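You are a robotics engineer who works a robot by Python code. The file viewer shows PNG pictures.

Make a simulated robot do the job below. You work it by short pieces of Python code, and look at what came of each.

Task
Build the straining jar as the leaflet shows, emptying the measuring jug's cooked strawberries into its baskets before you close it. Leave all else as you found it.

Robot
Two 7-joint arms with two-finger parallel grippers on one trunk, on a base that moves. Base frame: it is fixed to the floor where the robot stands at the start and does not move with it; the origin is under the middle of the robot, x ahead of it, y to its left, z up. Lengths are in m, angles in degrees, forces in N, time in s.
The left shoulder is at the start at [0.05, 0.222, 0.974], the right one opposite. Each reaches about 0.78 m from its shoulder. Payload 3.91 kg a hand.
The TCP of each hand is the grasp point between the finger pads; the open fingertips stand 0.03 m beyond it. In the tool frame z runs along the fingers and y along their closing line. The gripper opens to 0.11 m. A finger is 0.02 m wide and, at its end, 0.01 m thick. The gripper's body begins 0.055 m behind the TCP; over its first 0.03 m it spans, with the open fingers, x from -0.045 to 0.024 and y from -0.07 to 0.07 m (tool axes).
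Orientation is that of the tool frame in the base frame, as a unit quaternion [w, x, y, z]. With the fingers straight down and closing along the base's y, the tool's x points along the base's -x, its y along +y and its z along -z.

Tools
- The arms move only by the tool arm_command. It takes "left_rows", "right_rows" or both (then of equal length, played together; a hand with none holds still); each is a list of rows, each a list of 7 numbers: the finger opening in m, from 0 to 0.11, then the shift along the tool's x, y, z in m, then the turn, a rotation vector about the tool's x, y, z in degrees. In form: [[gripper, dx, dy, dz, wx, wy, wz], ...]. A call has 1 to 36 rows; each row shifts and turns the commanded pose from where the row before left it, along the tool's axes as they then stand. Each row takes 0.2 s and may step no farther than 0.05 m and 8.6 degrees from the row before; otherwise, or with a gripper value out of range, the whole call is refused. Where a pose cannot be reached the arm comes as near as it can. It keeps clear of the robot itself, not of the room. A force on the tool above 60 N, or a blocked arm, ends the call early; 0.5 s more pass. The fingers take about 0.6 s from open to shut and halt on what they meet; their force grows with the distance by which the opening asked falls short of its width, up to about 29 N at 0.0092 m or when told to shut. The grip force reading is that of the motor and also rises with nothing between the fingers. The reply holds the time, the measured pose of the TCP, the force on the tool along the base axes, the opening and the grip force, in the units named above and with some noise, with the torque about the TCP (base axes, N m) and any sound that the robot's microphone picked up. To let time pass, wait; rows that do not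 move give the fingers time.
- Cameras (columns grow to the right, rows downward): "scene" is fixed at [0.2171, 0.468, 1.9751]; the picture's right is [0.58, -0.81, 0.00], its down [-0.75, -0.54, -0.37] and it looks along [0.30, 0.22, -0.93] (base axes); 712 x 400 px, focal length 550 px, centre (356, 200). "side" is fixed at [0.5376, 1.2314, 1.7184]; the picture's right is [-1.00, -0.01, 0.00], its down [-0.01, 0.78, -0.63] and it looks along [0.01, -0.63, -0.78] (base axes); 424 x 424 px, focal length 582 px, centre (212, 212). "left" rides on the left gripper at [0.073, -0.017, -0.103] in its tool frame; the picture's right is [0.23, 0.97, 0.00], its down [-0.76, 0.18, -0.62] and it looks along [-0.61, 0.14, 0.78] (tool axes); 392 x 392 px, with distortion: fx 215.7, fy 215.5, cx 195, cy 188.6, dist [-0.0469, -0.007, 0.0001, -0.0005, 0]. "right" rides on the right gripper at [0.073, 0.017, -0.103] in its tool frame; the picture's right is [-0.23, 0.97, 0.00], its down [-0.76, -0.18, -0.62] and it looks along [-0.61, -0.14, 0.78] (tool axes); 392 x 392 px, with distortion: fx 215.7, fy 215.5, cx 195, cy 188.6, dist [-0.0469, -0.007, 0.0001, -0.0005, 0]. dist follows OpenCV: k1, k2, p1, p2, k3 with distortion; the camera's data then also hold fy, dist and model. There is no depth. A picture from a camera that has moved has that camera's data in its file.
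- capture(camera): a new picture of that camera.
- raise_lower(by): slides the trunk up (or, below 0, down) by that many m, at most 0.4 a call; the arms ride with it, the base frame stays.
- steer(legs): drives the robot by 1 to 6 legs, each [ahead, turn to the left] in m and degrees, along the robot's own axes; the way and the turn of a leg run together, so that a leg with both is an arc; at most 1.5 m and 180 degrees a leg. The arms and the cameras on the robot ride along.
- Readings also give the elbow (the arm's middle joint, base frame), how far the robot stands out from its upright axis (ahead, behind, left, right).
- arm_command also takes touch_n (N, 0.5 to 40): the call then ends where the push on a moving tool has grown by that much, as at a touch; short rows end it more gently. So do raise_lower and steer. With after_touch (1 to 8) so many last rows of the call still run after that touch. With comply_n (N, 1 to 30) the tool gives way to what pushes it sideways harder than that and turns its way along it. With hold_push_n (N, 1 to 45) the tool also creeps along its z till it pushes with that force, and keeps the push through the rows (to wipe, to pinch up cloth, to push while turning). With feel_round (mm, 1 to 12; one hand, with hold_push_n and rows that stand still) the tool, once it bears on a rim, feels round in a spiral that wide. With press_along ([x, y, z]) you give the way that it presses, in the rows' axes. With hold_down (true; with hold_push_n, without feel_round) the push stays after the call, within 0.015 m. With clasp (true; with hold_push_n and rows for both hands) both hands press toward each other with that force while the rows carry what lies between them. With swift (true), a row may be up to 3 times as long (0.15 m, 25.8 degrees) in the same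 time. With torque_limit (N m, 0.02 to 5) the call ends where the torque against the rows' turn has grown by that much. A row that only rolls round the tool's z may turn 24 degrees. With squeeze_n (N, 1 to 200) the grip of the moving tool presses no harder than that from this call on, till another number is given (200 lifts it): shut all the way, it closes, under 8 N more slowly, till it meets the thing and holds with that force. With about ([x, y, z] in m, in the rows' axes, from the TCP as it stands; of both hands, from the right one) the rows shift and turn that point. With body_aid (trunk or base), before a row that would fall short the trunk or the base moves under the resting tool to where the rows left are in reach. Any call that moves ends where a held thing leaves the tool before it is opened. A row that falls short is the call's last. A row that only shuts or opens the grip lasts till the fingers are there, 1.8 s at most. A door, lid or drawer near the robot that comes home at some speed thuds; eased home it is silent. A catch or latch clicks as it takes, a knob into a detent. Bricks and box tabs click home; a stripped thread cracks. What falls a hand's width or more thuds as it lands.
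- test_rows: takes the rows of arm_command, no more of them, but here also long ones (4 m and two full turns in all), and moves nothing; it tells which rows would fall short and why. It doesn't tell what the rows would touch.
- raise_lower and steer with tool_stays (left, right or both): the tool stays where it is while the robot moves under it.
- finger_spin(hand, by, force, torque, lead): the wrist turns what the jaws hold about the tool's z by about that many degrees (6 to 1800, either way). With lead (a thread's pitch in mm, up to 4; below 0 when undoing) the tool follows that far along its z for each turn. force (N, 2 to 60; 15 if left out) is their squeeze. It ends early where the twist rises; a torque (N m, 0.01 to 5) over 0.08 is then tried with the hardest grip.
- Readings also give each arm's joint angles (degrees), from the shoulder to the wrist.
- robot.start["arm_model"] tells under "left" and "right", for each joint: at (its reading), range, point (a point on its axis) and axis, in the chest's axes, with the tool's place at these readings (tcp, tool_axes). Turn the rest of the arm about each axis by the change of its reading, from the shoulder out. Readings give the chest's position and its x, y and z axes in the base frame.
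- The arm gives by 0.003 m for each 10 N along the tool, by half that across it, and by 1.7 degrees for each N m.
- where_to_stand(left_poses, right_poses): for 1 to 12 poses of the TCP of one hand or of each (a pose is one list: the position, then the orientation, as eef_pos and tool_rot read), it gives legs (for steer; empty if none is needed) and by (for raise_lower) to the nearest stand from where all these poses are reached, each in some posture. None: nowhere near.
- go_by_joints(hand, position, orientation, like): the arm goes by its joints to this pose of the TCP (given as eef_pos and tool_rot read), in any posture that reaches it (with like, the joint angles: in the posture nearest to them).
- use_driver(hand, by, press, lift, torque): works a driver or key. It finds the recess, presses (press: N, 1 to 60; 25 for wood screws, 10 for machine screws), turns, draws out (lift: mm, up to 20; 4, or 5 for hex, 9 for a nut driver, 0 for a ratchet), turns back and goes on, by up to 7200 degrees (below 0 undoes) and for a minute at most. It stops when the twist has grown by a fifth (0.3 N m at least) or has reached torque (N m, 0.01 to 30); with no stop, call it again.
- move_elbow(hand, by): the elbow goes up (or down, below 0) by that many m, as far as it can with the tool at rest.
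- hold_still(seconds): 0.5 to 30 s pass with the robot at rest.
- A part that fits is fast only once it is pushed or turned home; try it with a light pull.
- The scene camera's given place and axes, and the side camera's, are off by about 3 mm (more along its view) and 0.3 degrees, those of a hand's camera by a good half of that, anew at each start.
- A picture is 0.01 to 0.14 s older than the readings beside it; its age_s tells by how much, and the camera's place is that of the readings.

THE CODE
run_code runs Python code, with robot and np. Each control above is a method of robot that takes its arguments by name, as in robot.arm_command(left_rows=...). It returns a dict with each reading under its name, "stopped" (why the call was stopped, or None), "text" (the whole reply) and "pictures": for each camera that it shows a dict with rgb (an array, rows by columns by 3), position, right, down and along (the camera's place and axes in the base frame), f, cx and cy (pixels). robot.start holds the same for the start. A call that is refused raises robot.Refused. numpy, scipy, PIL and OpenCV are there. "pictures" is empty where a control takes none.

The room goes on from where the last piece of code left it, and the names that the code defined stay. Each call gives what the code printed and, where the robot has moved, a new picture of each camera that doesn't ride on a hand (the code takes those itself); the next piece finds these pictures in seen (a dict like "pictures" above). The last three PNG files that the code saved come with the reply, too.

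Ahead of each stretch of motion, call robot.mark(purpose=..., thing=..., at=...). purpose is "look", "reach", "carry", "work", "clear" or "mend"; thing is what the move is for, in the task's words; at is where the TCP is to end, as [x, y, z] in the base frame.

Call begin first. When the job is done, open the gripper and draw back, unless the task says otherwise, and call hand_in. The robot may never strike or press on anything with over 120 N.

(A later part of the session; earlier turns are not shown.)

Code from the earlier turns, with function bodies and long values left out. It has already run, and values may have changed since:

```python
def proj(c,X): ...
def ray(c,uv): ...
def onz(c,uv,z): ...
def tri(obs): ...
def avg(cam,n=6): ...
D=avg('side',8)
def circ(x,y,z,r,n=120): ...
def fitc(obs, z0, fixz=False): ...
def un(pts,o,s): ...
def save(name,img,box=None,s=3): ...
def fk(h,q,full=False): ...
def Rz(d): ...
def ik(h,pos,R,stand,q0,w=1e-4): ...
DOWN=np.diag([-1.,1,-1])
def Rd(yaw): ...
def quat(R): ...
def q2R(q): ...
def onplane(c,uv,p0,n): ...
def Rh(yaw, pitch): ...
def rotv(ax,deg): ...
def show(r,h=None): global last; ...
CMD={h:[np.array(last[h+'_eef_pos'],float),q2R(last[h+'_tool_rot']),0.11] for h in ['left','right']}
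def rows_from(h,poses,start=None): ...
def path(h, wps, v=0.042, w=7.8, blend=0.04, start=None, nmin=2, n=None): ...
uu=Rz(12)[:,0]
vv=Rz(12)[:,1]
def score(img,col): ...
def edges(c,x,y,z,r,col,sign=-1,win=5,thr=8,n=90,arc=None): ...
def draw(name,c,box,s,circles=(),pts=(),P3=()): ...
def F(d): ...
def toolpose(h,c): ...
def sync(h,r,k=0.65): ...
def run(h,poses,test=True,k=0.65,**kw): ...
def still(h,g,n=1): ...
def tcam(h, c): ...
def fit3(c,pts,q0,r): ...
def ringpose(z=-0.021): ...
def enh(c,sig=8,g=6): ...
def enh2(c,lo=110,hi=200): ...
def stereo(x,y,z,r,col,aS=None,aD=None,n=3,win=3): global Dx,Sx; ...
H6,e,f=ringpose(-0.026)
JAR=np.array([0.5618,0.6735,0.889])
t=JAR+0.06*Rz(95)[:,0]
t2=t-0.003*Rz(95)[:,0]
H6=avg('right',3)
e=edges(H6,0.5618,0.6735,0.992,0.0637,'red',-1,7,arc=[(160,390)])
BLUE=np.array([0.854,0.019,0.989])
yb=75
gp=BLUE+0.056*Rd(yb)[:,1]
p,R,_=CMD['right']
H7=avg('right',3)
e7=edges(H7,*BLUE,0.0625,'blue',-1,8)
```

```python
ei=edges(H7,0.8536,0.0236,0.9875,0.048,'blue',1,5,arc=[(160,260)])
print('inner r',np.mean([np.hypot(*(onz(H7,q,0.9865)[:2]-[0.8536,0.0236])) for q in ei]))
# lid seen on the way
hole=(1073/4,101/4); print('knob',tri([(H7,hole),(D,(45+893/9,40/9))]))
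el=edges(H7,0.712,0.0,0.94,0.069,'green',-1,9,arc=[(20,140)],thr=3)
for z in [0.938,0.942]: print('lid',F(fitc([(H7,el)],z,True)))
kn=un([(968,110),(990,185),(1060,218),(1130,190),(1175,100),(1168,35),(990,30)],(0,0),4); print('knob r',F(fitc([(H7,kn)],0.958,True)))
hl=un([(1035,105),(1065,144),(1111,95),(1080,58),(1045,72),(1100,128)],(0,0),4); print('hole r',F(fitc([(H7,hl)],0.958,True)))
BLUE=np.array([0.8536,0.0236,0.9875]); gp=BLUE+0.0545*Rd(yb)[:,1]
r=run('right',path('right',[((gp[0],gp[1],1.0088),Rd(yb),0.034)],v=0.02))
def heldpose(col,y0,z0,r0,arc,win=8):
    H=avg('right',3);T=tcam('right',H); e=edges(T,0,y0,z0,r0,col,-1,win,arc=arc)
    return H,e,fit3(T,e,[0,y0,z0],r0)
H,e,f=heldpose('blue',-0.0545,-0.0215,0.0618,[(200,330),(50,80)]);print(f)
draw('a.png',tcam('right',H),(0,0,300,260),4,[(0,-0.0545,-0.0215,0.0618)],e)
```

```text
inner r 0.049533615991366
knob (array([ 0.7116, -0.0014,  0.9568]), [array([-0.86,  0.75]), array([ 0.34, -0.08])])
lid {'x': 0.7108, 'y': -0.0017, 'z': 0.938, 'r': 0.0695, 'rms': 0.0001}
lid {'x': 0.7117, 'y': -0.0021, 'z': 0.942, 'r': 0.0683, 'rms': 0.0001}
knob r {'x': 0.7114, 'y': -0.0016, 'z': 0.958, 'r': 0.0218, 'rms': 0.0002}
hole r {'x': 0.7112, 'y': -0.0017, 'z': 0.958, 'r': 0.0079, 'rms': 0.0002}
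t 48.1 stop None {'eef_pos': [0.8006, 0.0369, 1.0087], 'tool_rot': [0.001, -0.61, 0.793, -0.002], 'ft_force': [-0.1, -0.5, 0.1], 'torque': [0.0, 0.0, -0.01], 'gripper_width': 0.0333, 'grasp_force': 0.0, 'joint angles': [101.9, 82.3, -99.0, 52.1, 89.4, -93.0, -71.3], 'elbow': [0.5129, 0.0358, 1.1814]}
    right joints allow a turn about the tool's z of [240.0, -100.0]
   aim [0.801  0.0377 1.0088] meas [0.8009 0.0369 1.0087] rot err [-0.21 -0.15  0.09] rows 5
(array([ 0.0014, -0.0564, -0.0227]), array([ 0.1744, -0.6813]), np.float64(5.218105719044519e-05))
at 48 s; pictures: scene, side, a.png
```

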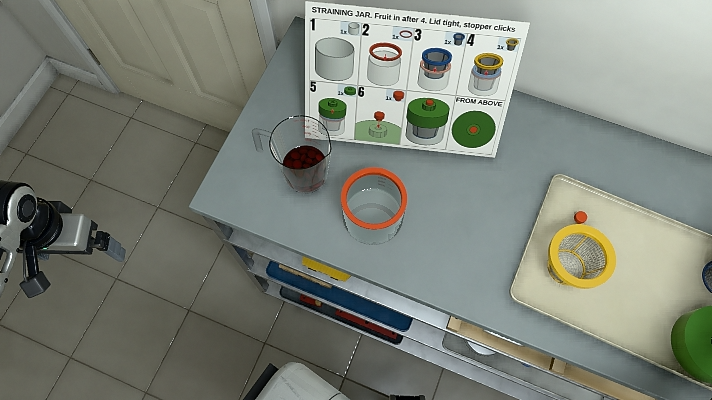

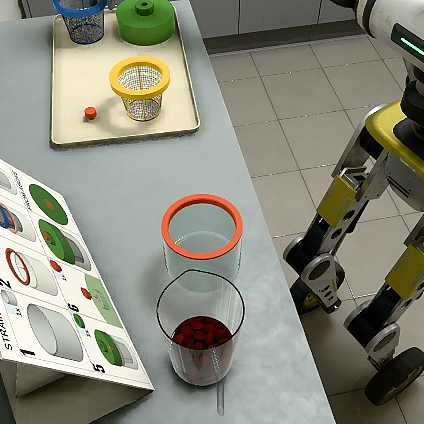

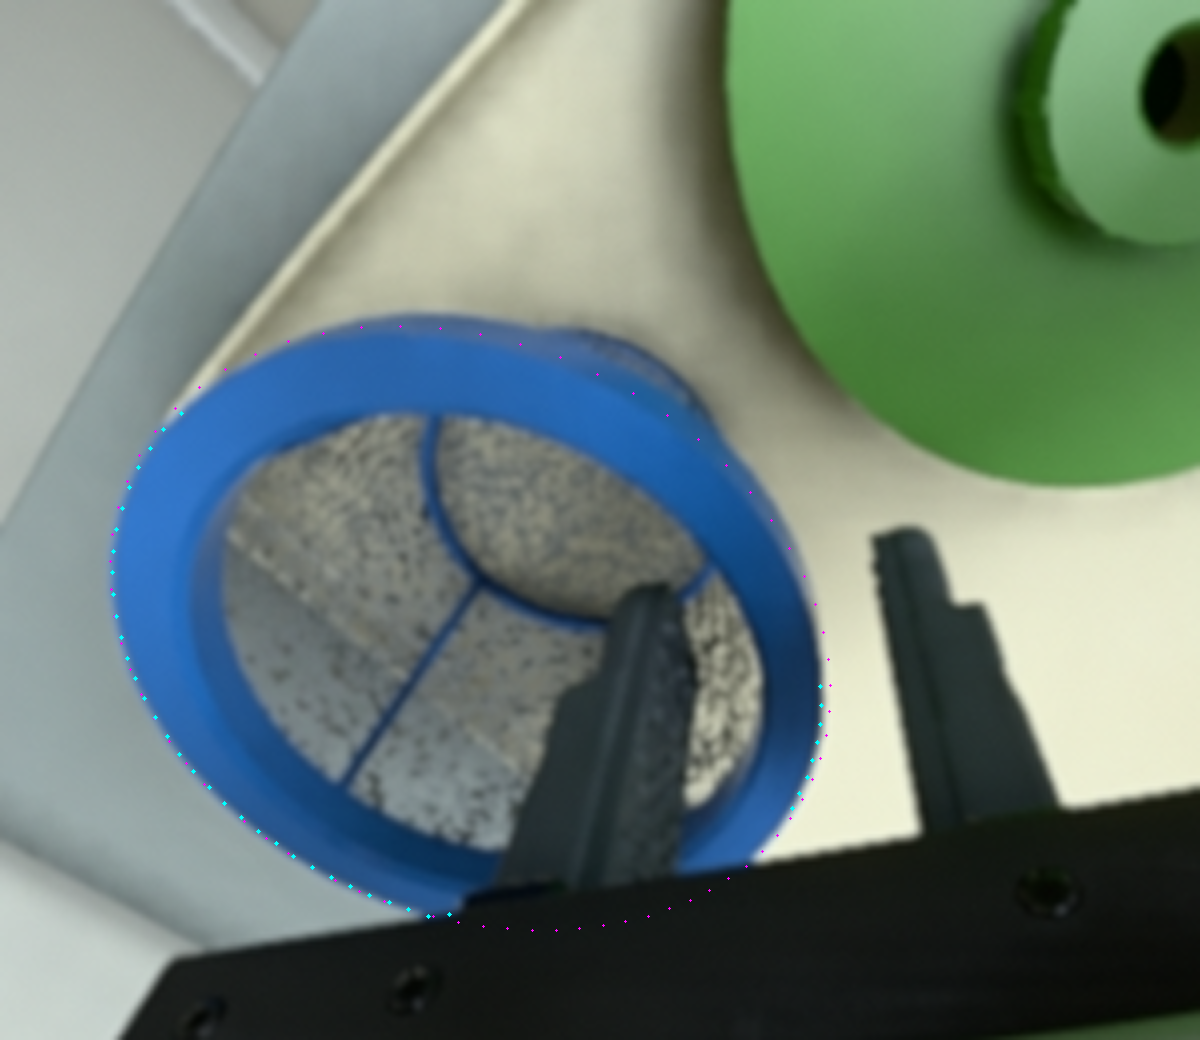

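```python
p,R,_=CMD['right']
t=p+Rz(yb)@[0.001,-0.001,-0.0017]
r=run('right',[(t,Rd(yb),0.026),(t,Rd(yb),0.0)],squeeze_n=18)
H,e0,f=heldpose('blue',-0.055,-0.0215,0.0618,[(200,330),(50,75)]);print(f)
jp=JAR-0.055*uu
robot.mark(purpose='carry',thing='blue basket',at=[jp[0],jp[1],1.026])
p=CMD['right'][0]
r=run('right',path('right',[(p+[0,0,0.02],Rd(yb),0)],v=0.009))
H,e,f=heldpose('blue',-0.055,-0.0215,0.0618,[(200,330),(50,75)]);print(f)
draw('a.png',H,(0,0,300,260),4,[],e0)
```

```text
t 49.4 stop None {'eef_pos': [0.8017, 0.0374, 1.0076], 'tool_rot': [0.001, -0.609, 0.793, -0.001], 'ft_force': [-1.0, -0.5, 0.3], 'torque': [-0.02, -0.03, -0.05], 'gripper_width': 0.012, 'grasp_force': 16.6, 'joint angles': [101.5, 81.9, -99.0, 51.3, 89.8, -92.8, -71.5], 'elbow': [0.515, 0.0405, 1.1825]}
    right joints allow a turn about the tool's z of [240.0, -100.0]
   aim [0.8021 0.0379 1.007 ] meas [0.8021 0.0375 1.0083] rot err [-0.02 -0.14  0.03] rows 2
(array([ 0.0006, -0.0564, -0.0216]), array([ 0.4122, -0.8507]), np.float64(4.9896973753384144e-05))
t 50.7 stop None {'eef_pos': [0.8014, 0.0376, 1.0264], 'tool_rot': [0.001, -0.609, 0.794, 0.001], 'ft_force': [0.6, -0.2, -1.5], 'torque': [0.03, 0.04, -0.03], 'gripper_width': 0.0118, 'grasp_force': 16.7, 'joint angles': [103.8, 81.6, -97.3, 50.9, 87.6, -96.2, -71.8], 'elbow': [0.5169, 0.0413, 1.1871]}
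    right joints allow a turn about the tool's z of [240.0, -100.0]
   aim [0.8021 0.0376 1.0279] meas [0.8016 0.0382 1.0272] rot err [ 0.11 -0.03  0.06] rows 5
(array([ 0.0011, -0.0566, -0.0227]), array([ 0.3802, -1.7296]), np.float64(6.549549824855228e-05))
at 51 s; pictures: scene, side, a.png
```

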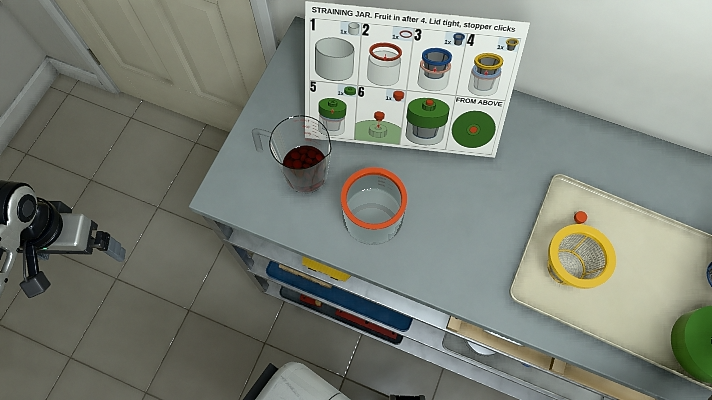

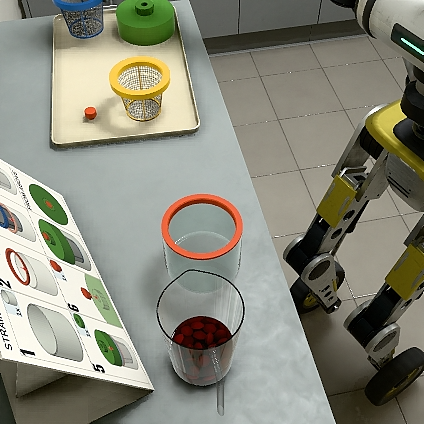

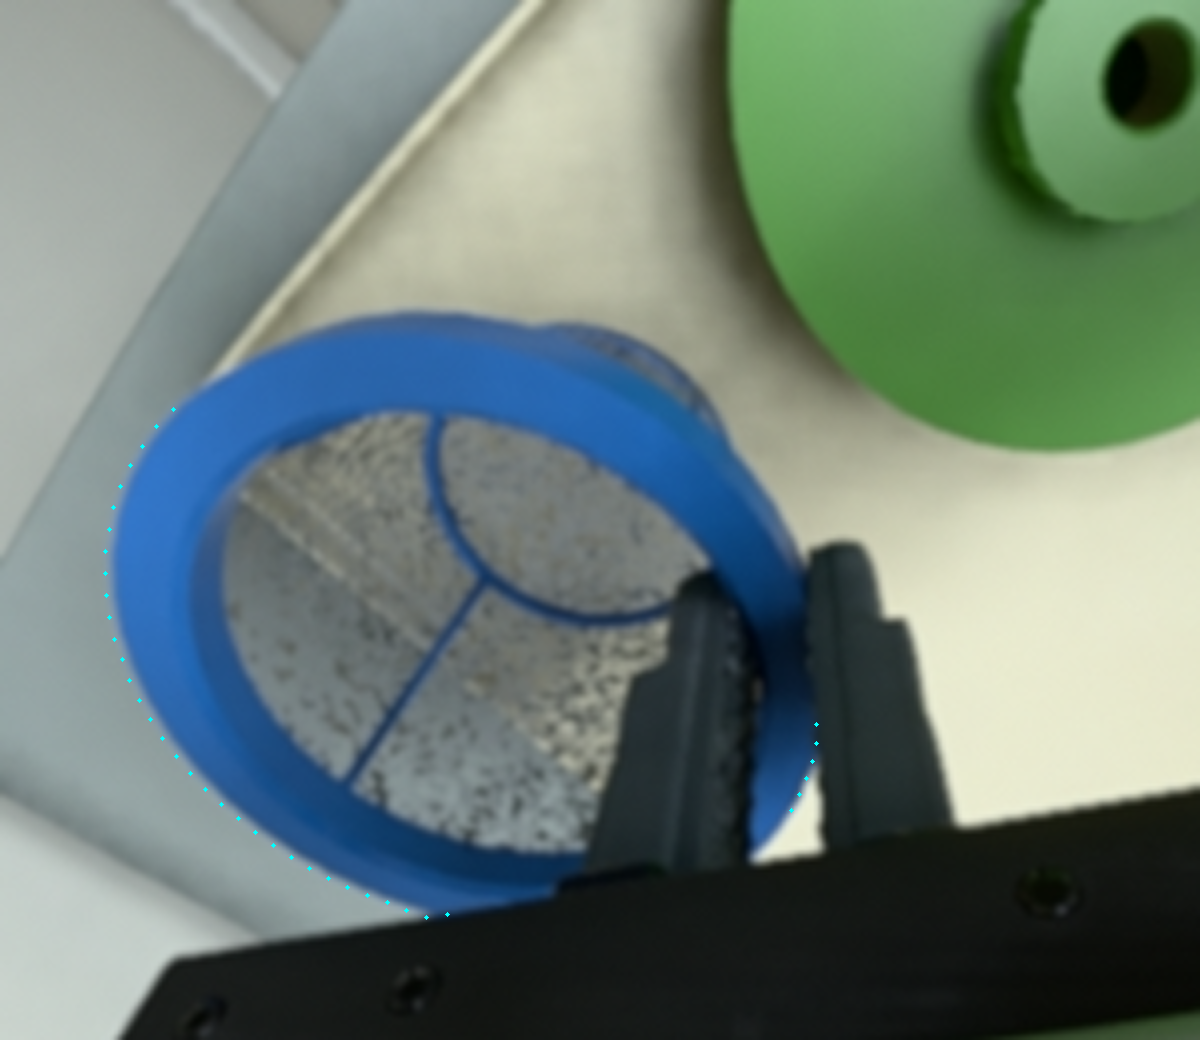

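```python
JAR=np.array([0.5614,0.6738,0.889])
p=CMD['right'][0]
jp=JAR-0.056*uu-0.001*vv
r=run('right',path('right',[((p[0]-0.03,p[1]+0.06,1.14),Rd(yb+4),0),((jp[0],jp[1],1.14),Rd(102),0),((jp[0],jp[1],1.11),Rd(102),0)],v=0.035,blend=0.045))
H,e,f=heldpose('blue',-0.055,-0.0215,0.0618,[(200,330),(50,75)]);print(f)
p,R=CMD['right'][:2]; print('centre',p+R@DOWN@f[0])
Dx=avg('side',2)
draw('a.png',H,(0,0,300,260),4,[(JAR[0],JAR[1],0.993,0.0637)],e)
save('b.png',Dx['rgb'],(130,100,290,300),6)
```

```text
t 56.1 stop None {'eef_pos': [0.5095, 0.6614, 1.1097], 'tool_rot': [0.0, 0.776, -0.63, -0.003], 'ft_force': [-0.4, -0.6, 0.0], 'torque': [-0.03, 0.02, 0.01], 'gripper_width': 0.0118, 'grasp_force': 16.1, 'joint angles': [110.1, 10.2, -94.0, 77.6, 109.6, -93.8, -0.3], 'elbow': [0.5483, 0.3742, 1.277]}
    right joints allow a turn about the tool's z of [200.0, -170.0]
   aim [0.5068 0.6612 1.11  ] meas [0.51   0.6613 1.1104] rot err [ 0.11  0.23 -0.21] rows 25
(array([ 0.0017, -0.058 , -0.0224]), array([-0.3474, -3.9295]), np.float64(0.0001402921080999181))
centre [0.5653 0.6749 1.0877]
at 56 s; pictures: scene, side, a.png, b.png
```

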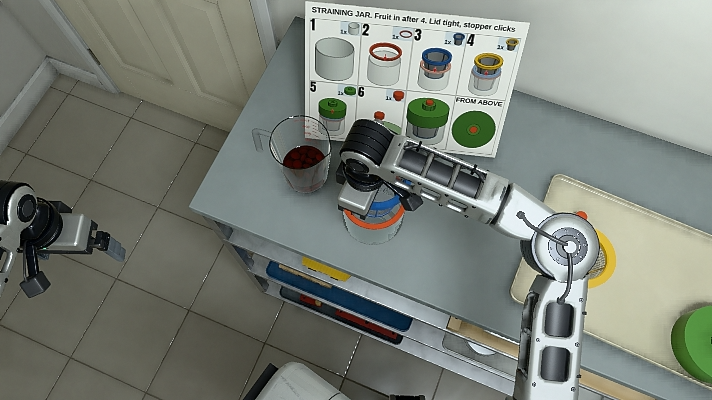

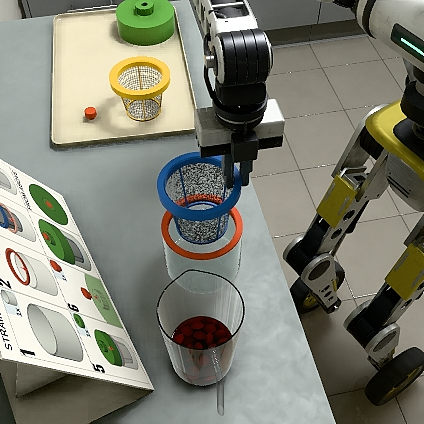

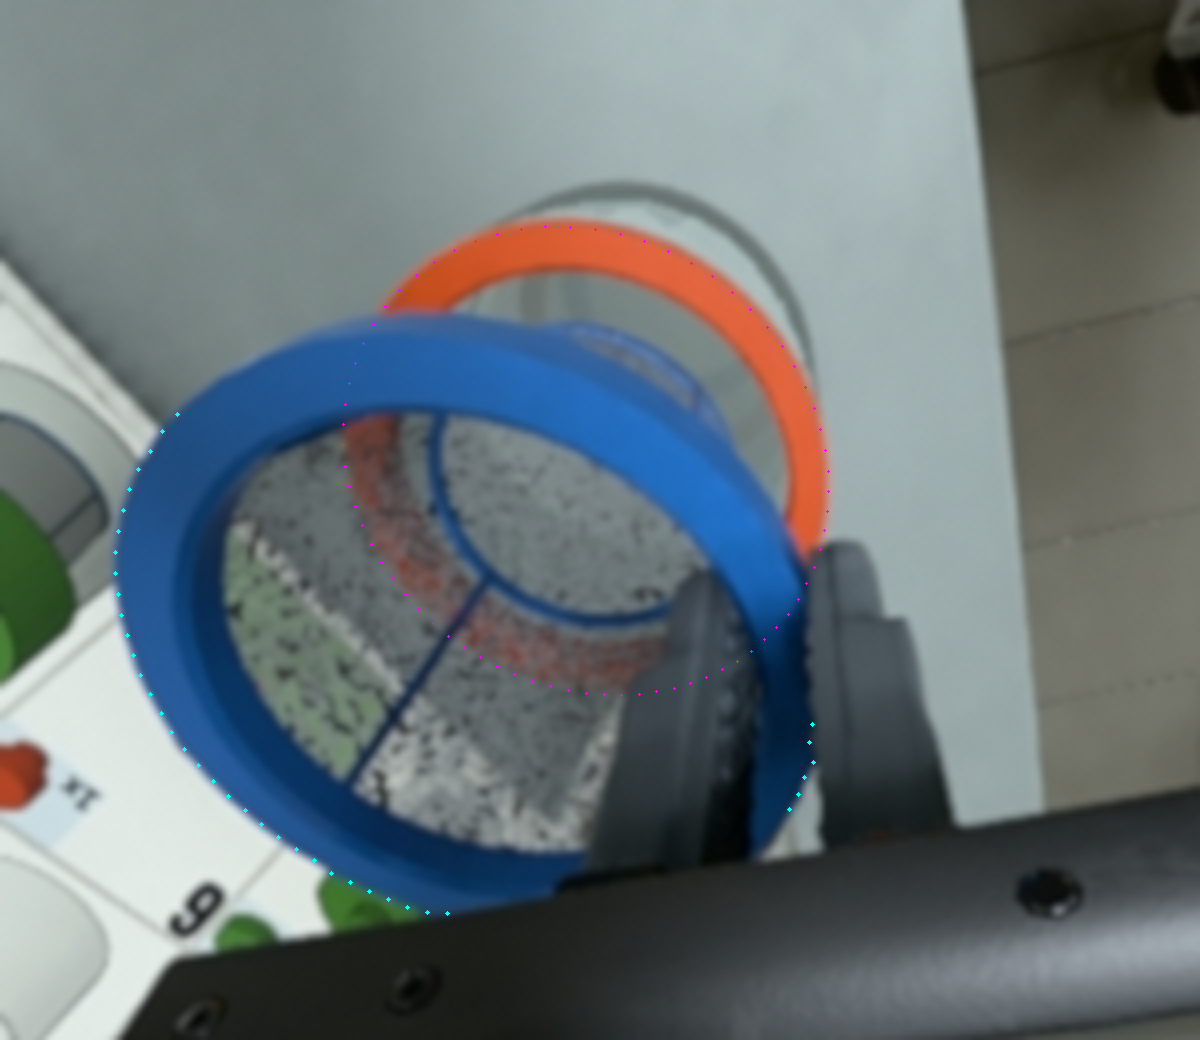

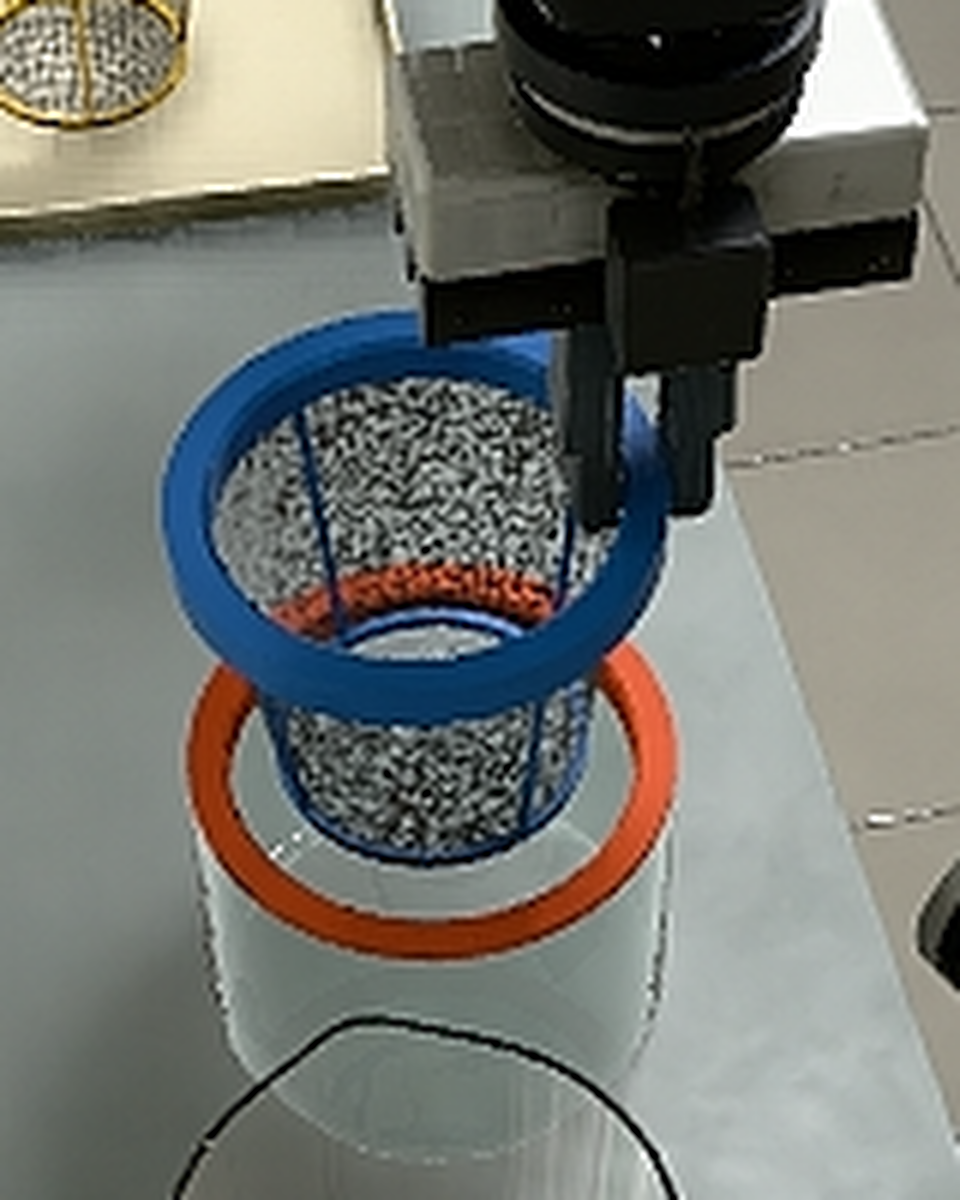

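```python
er=edges(H,JAR[0],JAR[1],0.993,0.0637,'red',-1,5,arc=[(180,320),(0,90)],thr=4); fr=F(fitc([(H,er)],0.9925,True)); print(fr)
pc,Rc=toolpose('right',H); off=np.array([0.0012,-0.0565,-0.023]); cen=pc+Rc@DOWN@off; print(cen)
d=np.array([fr['x'],fr['y']])-cen[:2]; print('shift',d)
p,R=CMD['right'][:2]; cen=p+R@DOWN@off; cen[:2]+=d
R1=rotv(vv,-1.1)@Rd(102)
tp=lambda z: np.array([cen[0],cen[1],z])-R1@DOWN@off
r=run('right',path('right',[(tp(1.016),R1,0)],v=0.02))
print('blue',stereo(0.562,0.673,1.008,0.0635,'blue',win=5))
H,e,f=heldpose('blue',-0.055,-0.0215,0.0618,[(200,330),(50,75)]);print(f)
er=edges(H,JAR[0],JAR[1],0.993,0.0637,'red',-1,5,arc=[(200,310)],thr=4); print(F(fitc([(H,er)],0.9905,True)))
pc,Rc=toolpose('right',H); print(pc+Rc@DOWN@off)
draw('a.png',H,(0,0,300,260),4,[(JAR[0],JAR[1],0.993,0.0637)],e)
save('b.png',Dx['rgb'],(140,160,260,300),8)
```

```text
{'x': 0.561, 'y': 0.6724, 'z': 0.9925, 'r': 0.0635, 'rms': 0.0006}
[0.5656 0.6739 1.0879]
shift [-0.0046 -0.0015]
t 57.6 stop None {'eef_pos': [0.5032, 0.6604, 1.0386], 'tool_rot': [-0.008, 0.776, -0.631, 0.005], 'ft_force': [-1.0, -0.3, -0.3], 'torque': [-0.01, 0.03, -0.01], 'gripper_width': 0.0118, 'grasp_force': 16.3, 'joint angles': [104.6, 11.2, -98.9, 84.2, 103.8, -85.6, 3.7], 'elbow': [0.5598, 0.3761, 1.2427]}
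    right joints allow a turn about the tool's z of [190.0, -170.0]
   aim [0.5039 0.6596 1.0379] meas [0.5031 0.6605 1.0387] rot err [ 0.1   0.05 -0.21] rows 6
blue {'x': 0.5589, 'y': 0.6723, 'z': 1.0109, 'r': 0.0635, 'rms': 0.0035}
(array([ 0.0008, -0.0558, -0.0239]), array([ 0.3064, -0.3028]), np.float64(0.0001304702662161747))
{'x': 0.5583, 'y': 0.6733, 'z': 0.9905, 'r': 0.0631, 'rms': 0.0002}
[0.5585 0.6735 1.0169]
at 58 s; pictures: scene, side, a.png, b.png
```

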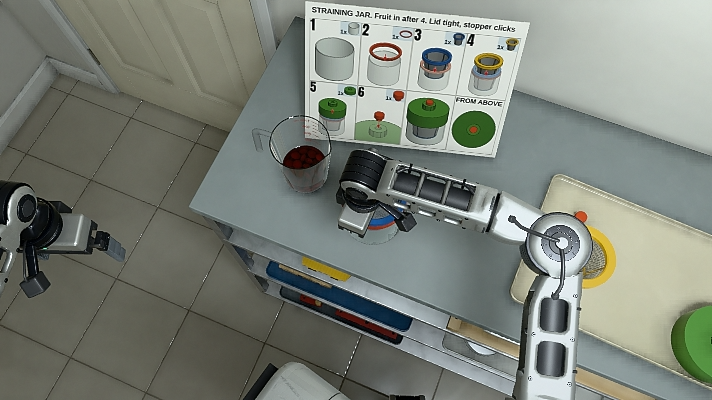

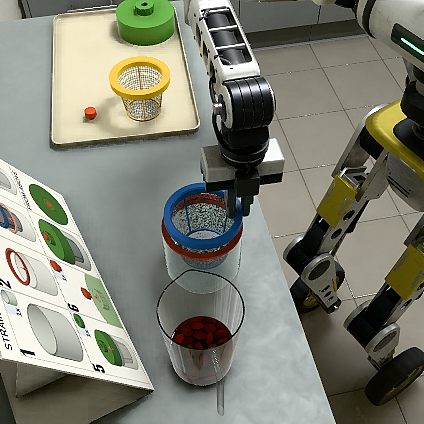

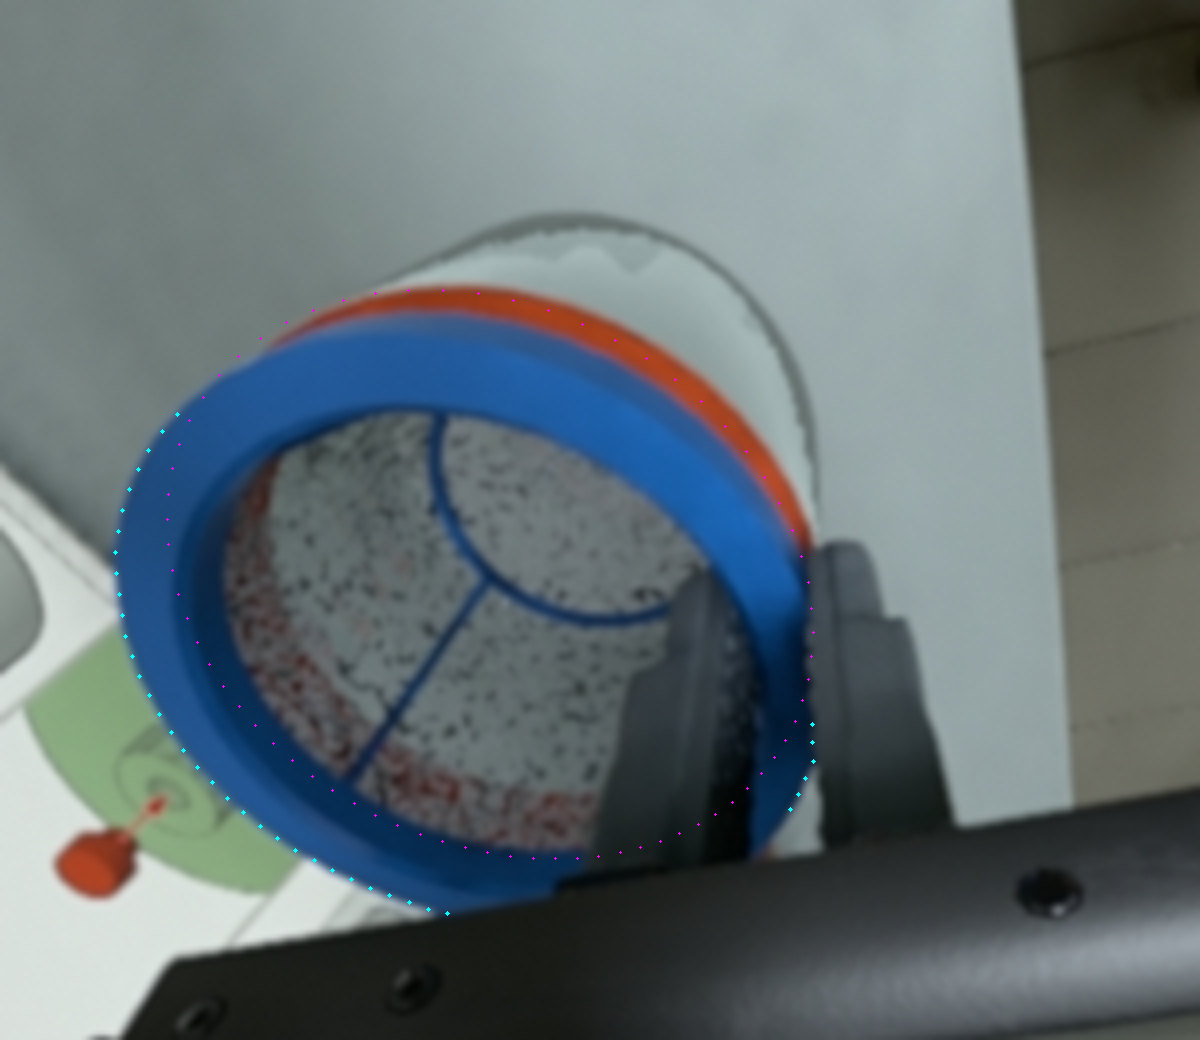

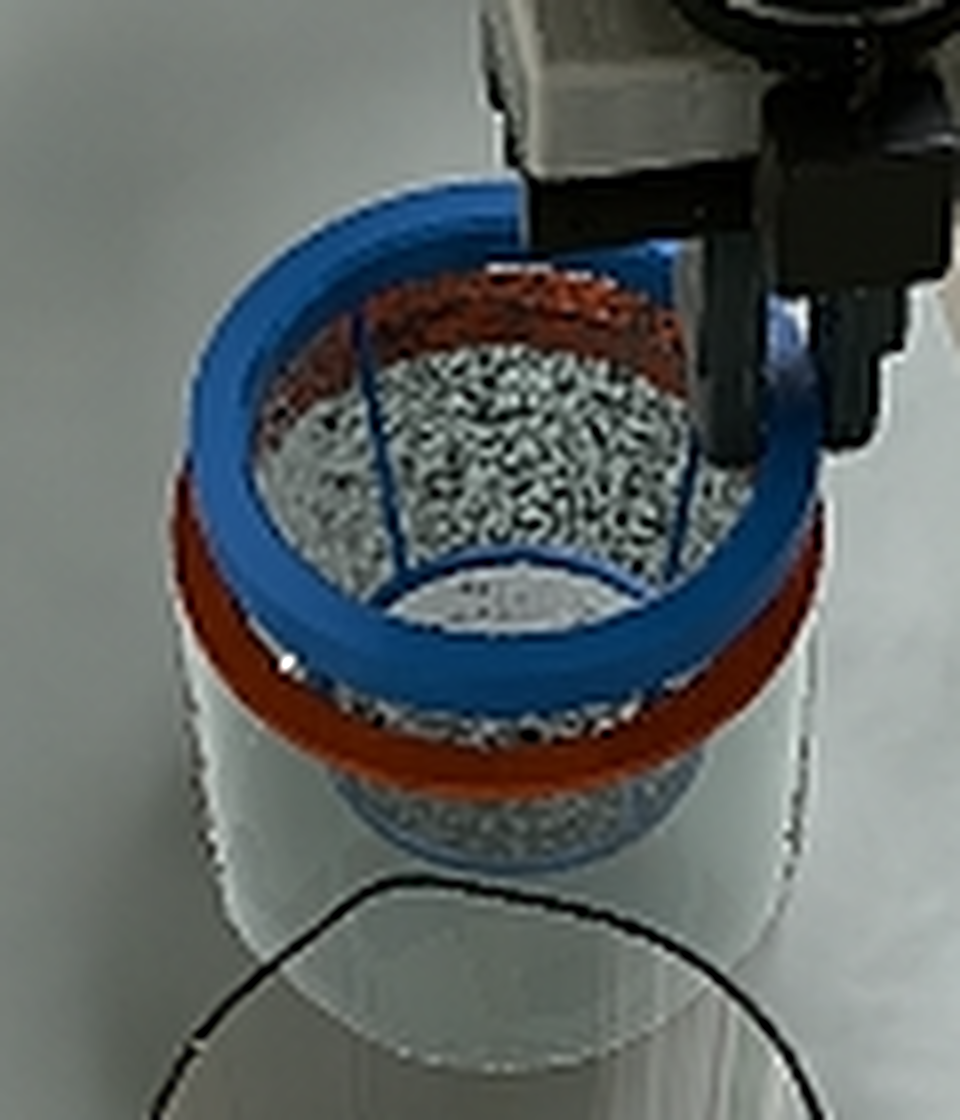

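```python
p,R,_=CMD['right']
t=p+[0.0018,0.0002,0]
r=run('right',path('right',[(t+[0,0,-0.004],R1,0),(t+[0,0,-0.018],R1,0)],v=0.0025,blend=0.002),touch_n=2.5)
print('blue',stereo(0.562,0.673,0.997,0.0635,'blue',win=5))
H,e,f=heldpose('blue',-0.055,-0.0215,0.0618,[(200,330),(50,75)]);print(f)
save('a.png',H['rgb'],(0,0,300,260),3)
save('b.png',Dx['rgb'],(140,160,260,300),8)
```

```text
t 60.0 stop stopped in row 9 (right hand): the force on the tool changed by as much as was asked; the commanded pose now lies on the row's line, as far along as the tool got {'eef_pos': [0.5065, 0.6606, 1.0252], 'tool_rot': [-0.007, 0.777, -0.63, 0.005], 'ft_force': [0.1, 0.2, 0.0], 'torque': [0.01, 0.02, 0.02], 'gripper_width': 0.0118, 'grasp_force': 16.2, 'joint angles': [103.1, 11.3, -99.5, 84.3, 102.4, -84.6, 3.7], 'elbow': [0.5601, 0.3791, 1.239]}
    right joints allow a turn about the tool's z of [190.0, -170.0]
    stopped in row 9 (right hand) the force on the tool changed by as much as was asked; the commanded pose now lies on the row's line, as far along as the tool got
   aim [0.5052 0.6604 1.0204] meas [0.5066 0.6604 1.0253] rot err [ 0.09  0.04 -0.16] rows 10
blue {'x': 0.5604, 'y': 0.6727, 'z': 0.9984, 'r': 0.0635, 'rms': 0.0025}
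(array([ 0.001 , -0.056 , -0.0238]), array([ 0.3013, -0.7212]), np.float64(9.480731701336231e-05))
at 60 s; pictures: scene, side, a.png, b.png
```

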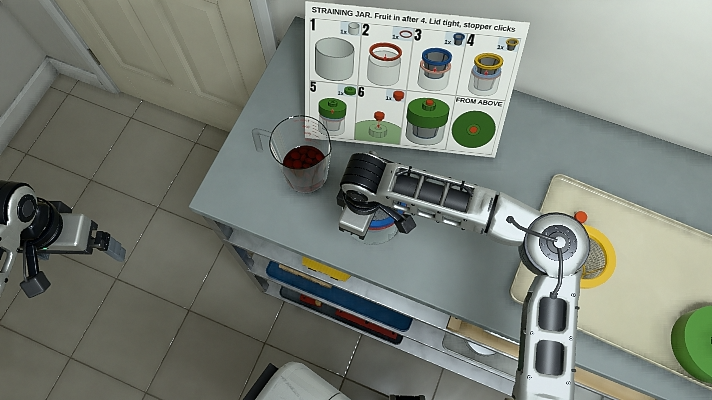

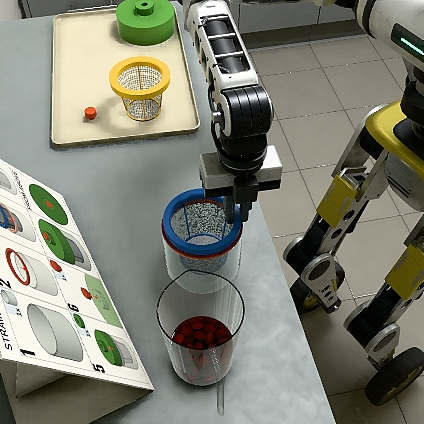

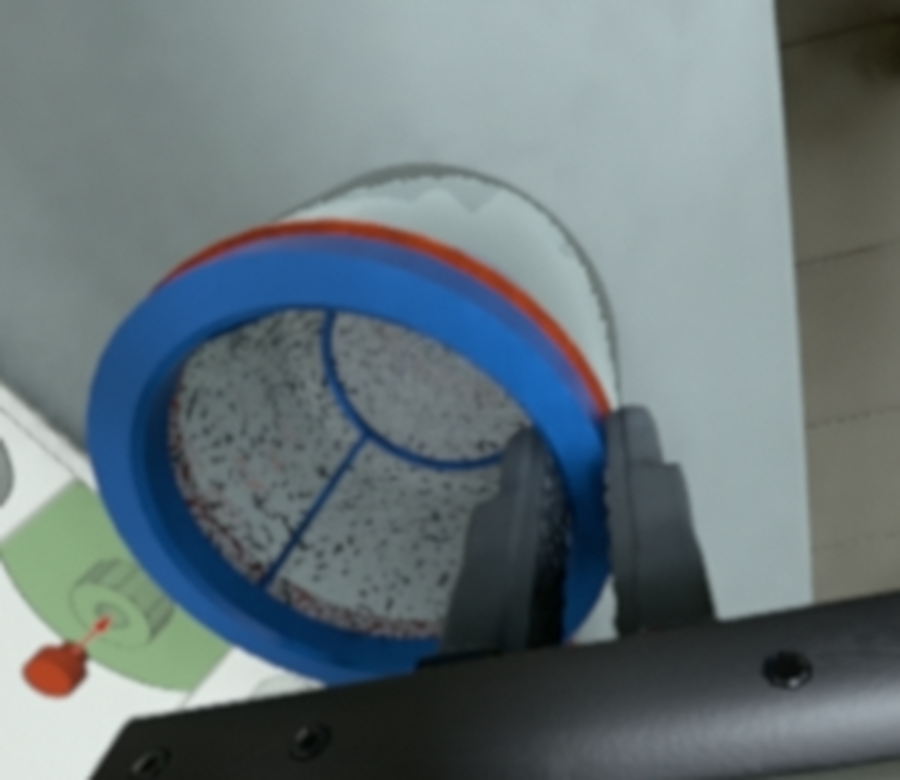

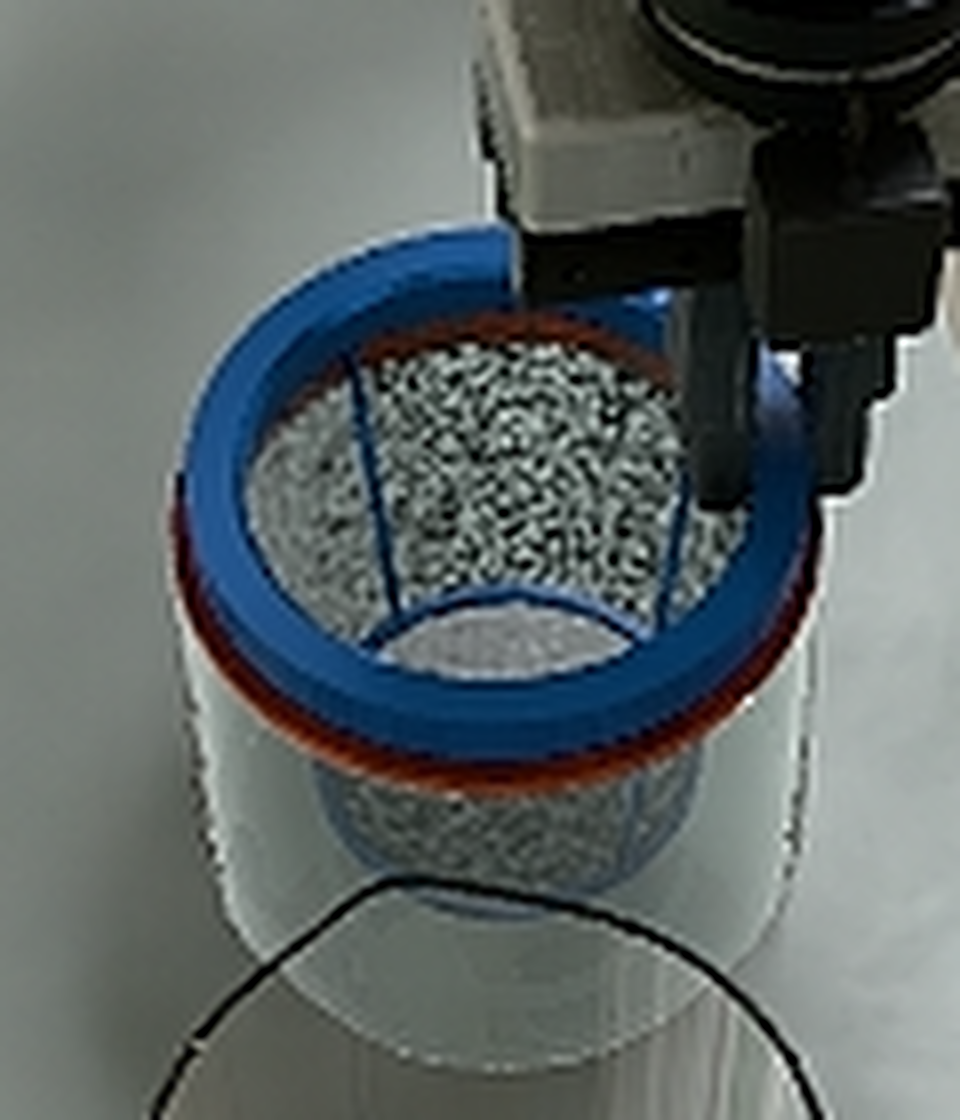

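```python
p,R,_=CMD['right']
robot.mark(purpose='clear',thing='blue basket',at=[p[0],p[1],1.07])
r=run('right',still('right',0.03))
YEL=np.array([0.694,0.2925,0.9835]); gp=YEL-0.053*uu
robot.mark(purpose='reach',thing='yellow basket',at=[gp[0],gp[1],1.004])
r=run('right',path('right',[((p[0],p[1],1.085),Rd(102),0.03),((gp[0],gp[1],1.07),Rd(102),0.04),((gp[0],gp[1],1.035),Rd(102),0.04)],blend=0.03))
print('blue',stereo(0.562,0.673,0.997,0.0635,'blue',win=5))
H8=avg('right',3); e8=edges(H8,*YEL,0.061,'yellow',-1,8,arc=[(300,440),(140,190)])
for z in [0.98,0.985]: print(F(fitc([(H8,e8)],z,True)))
draw('a.png',H8,(0,0,300,260),4,[(*YEL,0.061)],e8)
save('b.png',Dx['rgb'],(140,160,260,300),8)
save('c.png',Sx['rgb'],(330,145,420,250),9)
```

```text
t 60.6 stop None {'eef_pos': [0.5064, 0.6606, 1.0251], 'tool_rot': [-0.008, 0.779, -0.626, 0.006], 'ft_force': [0.5, 0.3, -0.2], 'mean force': [-0.05, -0.18, 0.2], 'torque': [0.01, 0.01, 0.0], 'gripper_width': 0.0296, 'grasp_force': 0.0, 'joint angles': [103.0, 11.3, -99.5, 84.3, 102.4, -84.6, 3.2], 'elbow': [0.5595, 0.3759, 1.2377]}
    left_mean force [0.16, -0.23, 0.18]
    right_mean force [-0.05, -0.18, 0.2]
    right joints allow a turn about the tool's z of [190.0, -170.0]
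   aim [0.5066 0.6604 1.0253] meas [0.5059 0.6602 1.0258] rot err [-0.05 -0.03  0.57] rows 1
t 63.9 stop None {'eef_pos': [0.6423, 0.2808, 1.0336], 'tool_rot': [0.0, 0.777, -0.63, 0.002], 'ft_force': [0.1, -0.1, 0.8], 'torque': [0.0, -0.01, 0.01], 'gripper_width': 0.0384, 'grasp_force': 0.0, 'joint angles': [105.4, 84.5, -96.2, 115.4, 95.0, -97.7, -36.6], 'elbow': [0.5029, 0.0301, 1.1825]}
    right joints allow a turn about the tool's z of [200.0, -130.0]
   aim [0.6422 0.2815 1.035 ] meas [0.642  0.2802 1.0348] rot err [-0.22 -0.13 -0.12] rows 14
blue {'x': 0.5608, 'y': 0.671, 'z': 0.9991, 'r': 0.0626, 'rms': 0.0021}
{'x': 0.6956, 'y': 0.291, 'z': 0.98, 'r': 0.0614, 'rms': 0.0006}
{'x': 0.6939, 'y': 0.2883, 'z': 0.985, 'r': 0.0595, 'rms': 0.0006}
at 64 s; pictures: scene, side, a.png, b.png, c.png
```

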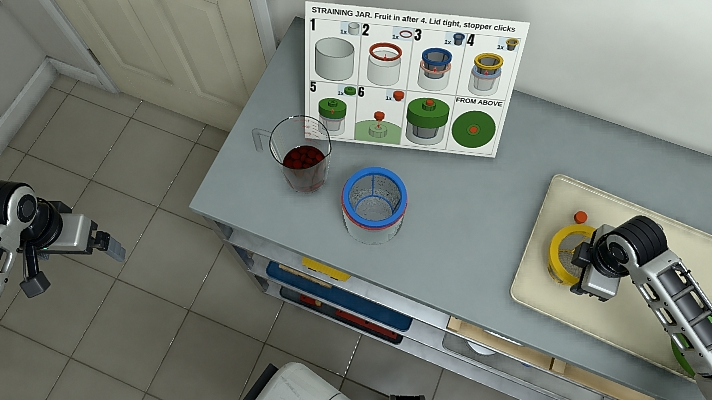

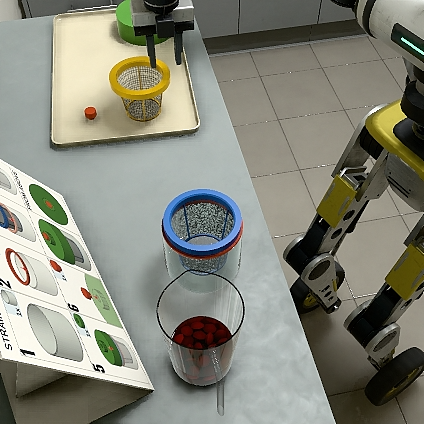

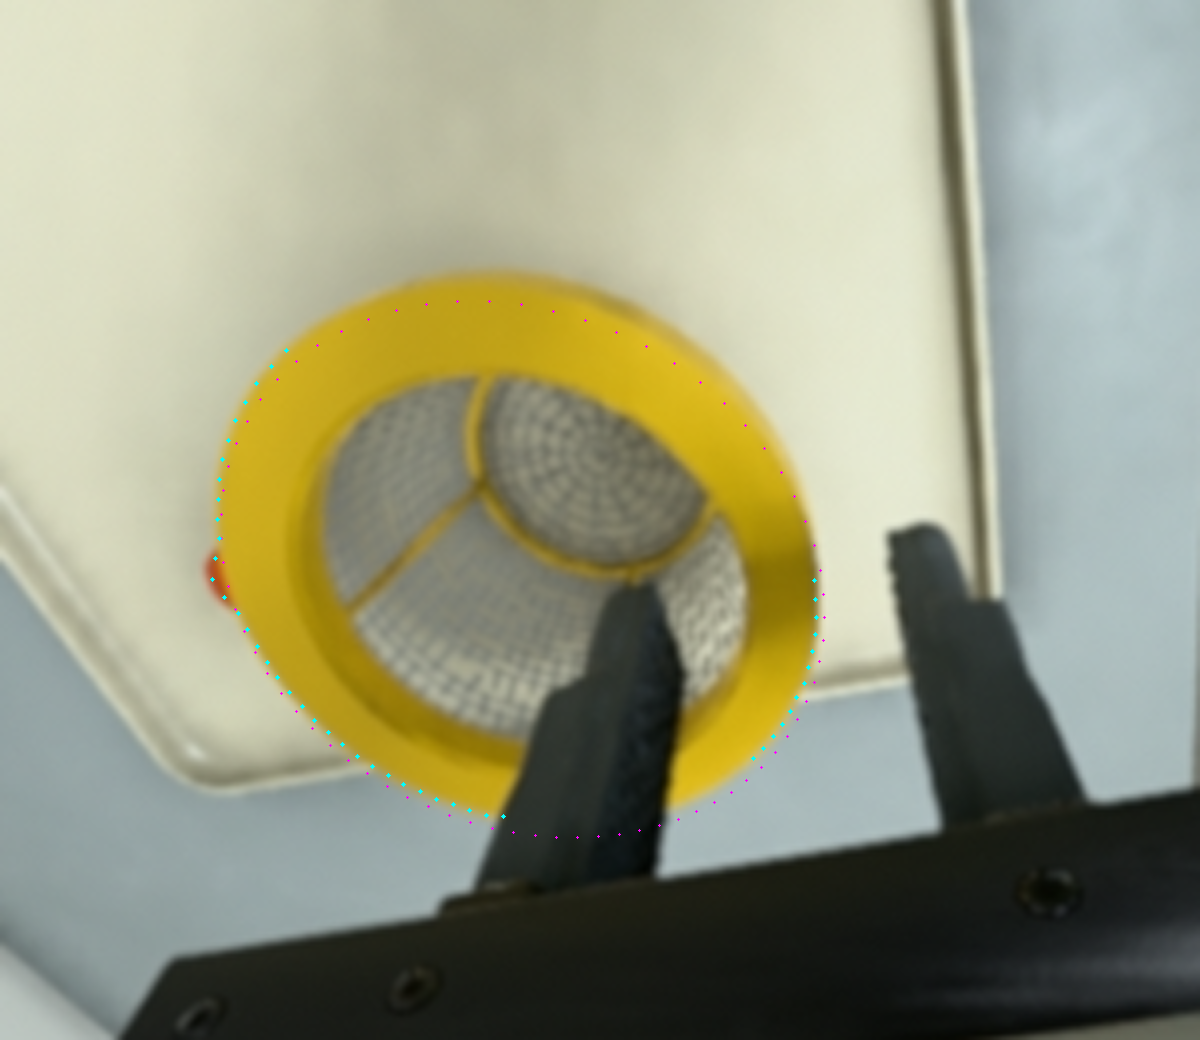

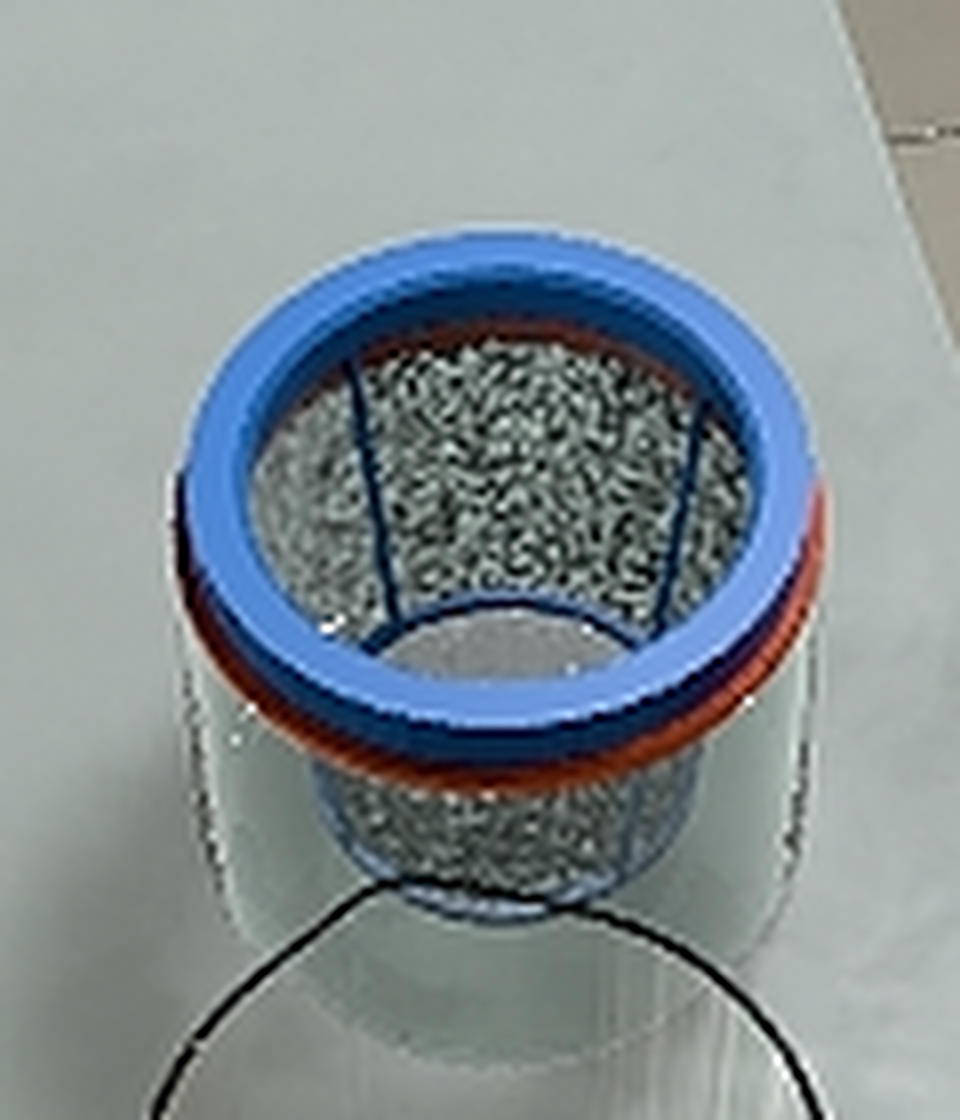

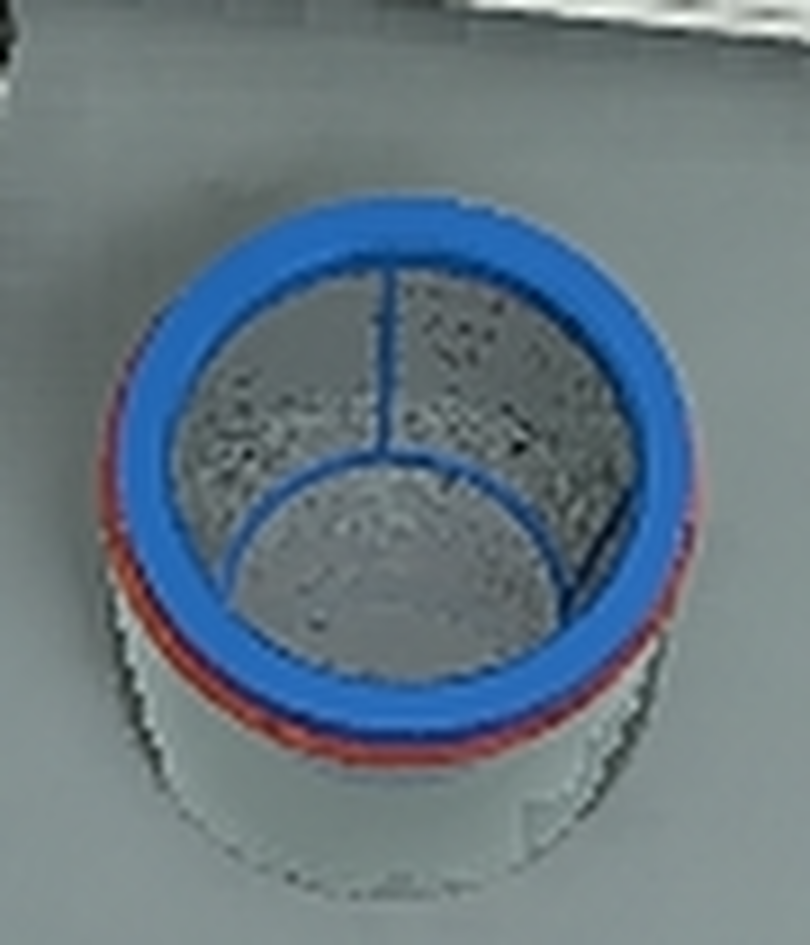

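```python
pc,Rc=toolpose('right',H8); dd=CMD['right'][0]-pc
YEL=np.array([0.6953,0.2905,0.981])+dd; gp=YEL-0.0528*uu; print(dd)
r=run('right',path('right',[((gp[0],gp[1],YEL[2]+0.0205),Rd(102),0.034)],v=0.014))
H,e,f=heldpose('yellow',-0.053,-0.021,0.0612,[(200,330),(50,75)]);print(f)
print(F(fitc([(H8,e8),(H,e)],0.98)))
draw('a.png',tcam('right',H),(0,0,300,260),4,[(0,-0.053,-0.0205,0.0612)],e)
```

```text
[ 0.0004  0.0011 -0.0011]
t 65.3 stop None {'eef_pos': [0.6438, 0.2815, 1.0027], 'tool_rot': [0.001, 0.777, -0.63, 0.003], 'ft_force': [-0.8, -0.1, -0.1], 'torque': [0.0, -0.01, 0.01], 'gripper_width': 0.0354, 'grasp_force': 0.0, 'joint angles': [101.1, 84.8, -98.4, 115.8, 91.8, -92.1, -36.9], 'elbow': [0.5028, 0.0299, 1.1798]}
    right joints allow a turn about the tool's z of [200.0, -130.0]
   aim [0.6441 0.2806 1.0004] meas [0.6439 0.2815 1.0018] rot err [-0.29 -0.2  -0.06] rows 5
(array([-0.0002, -0.0525, -0.0208]), array([-0.4179, -0.5192]), np.float64(6.064093926113484e-05))
{'x': 0.6953, 'y': 0.2911, 'z': 0.9806, 'r': 0.061, 'rms': 0.001}
at 65 s; pictures: scene, side, a.png
```

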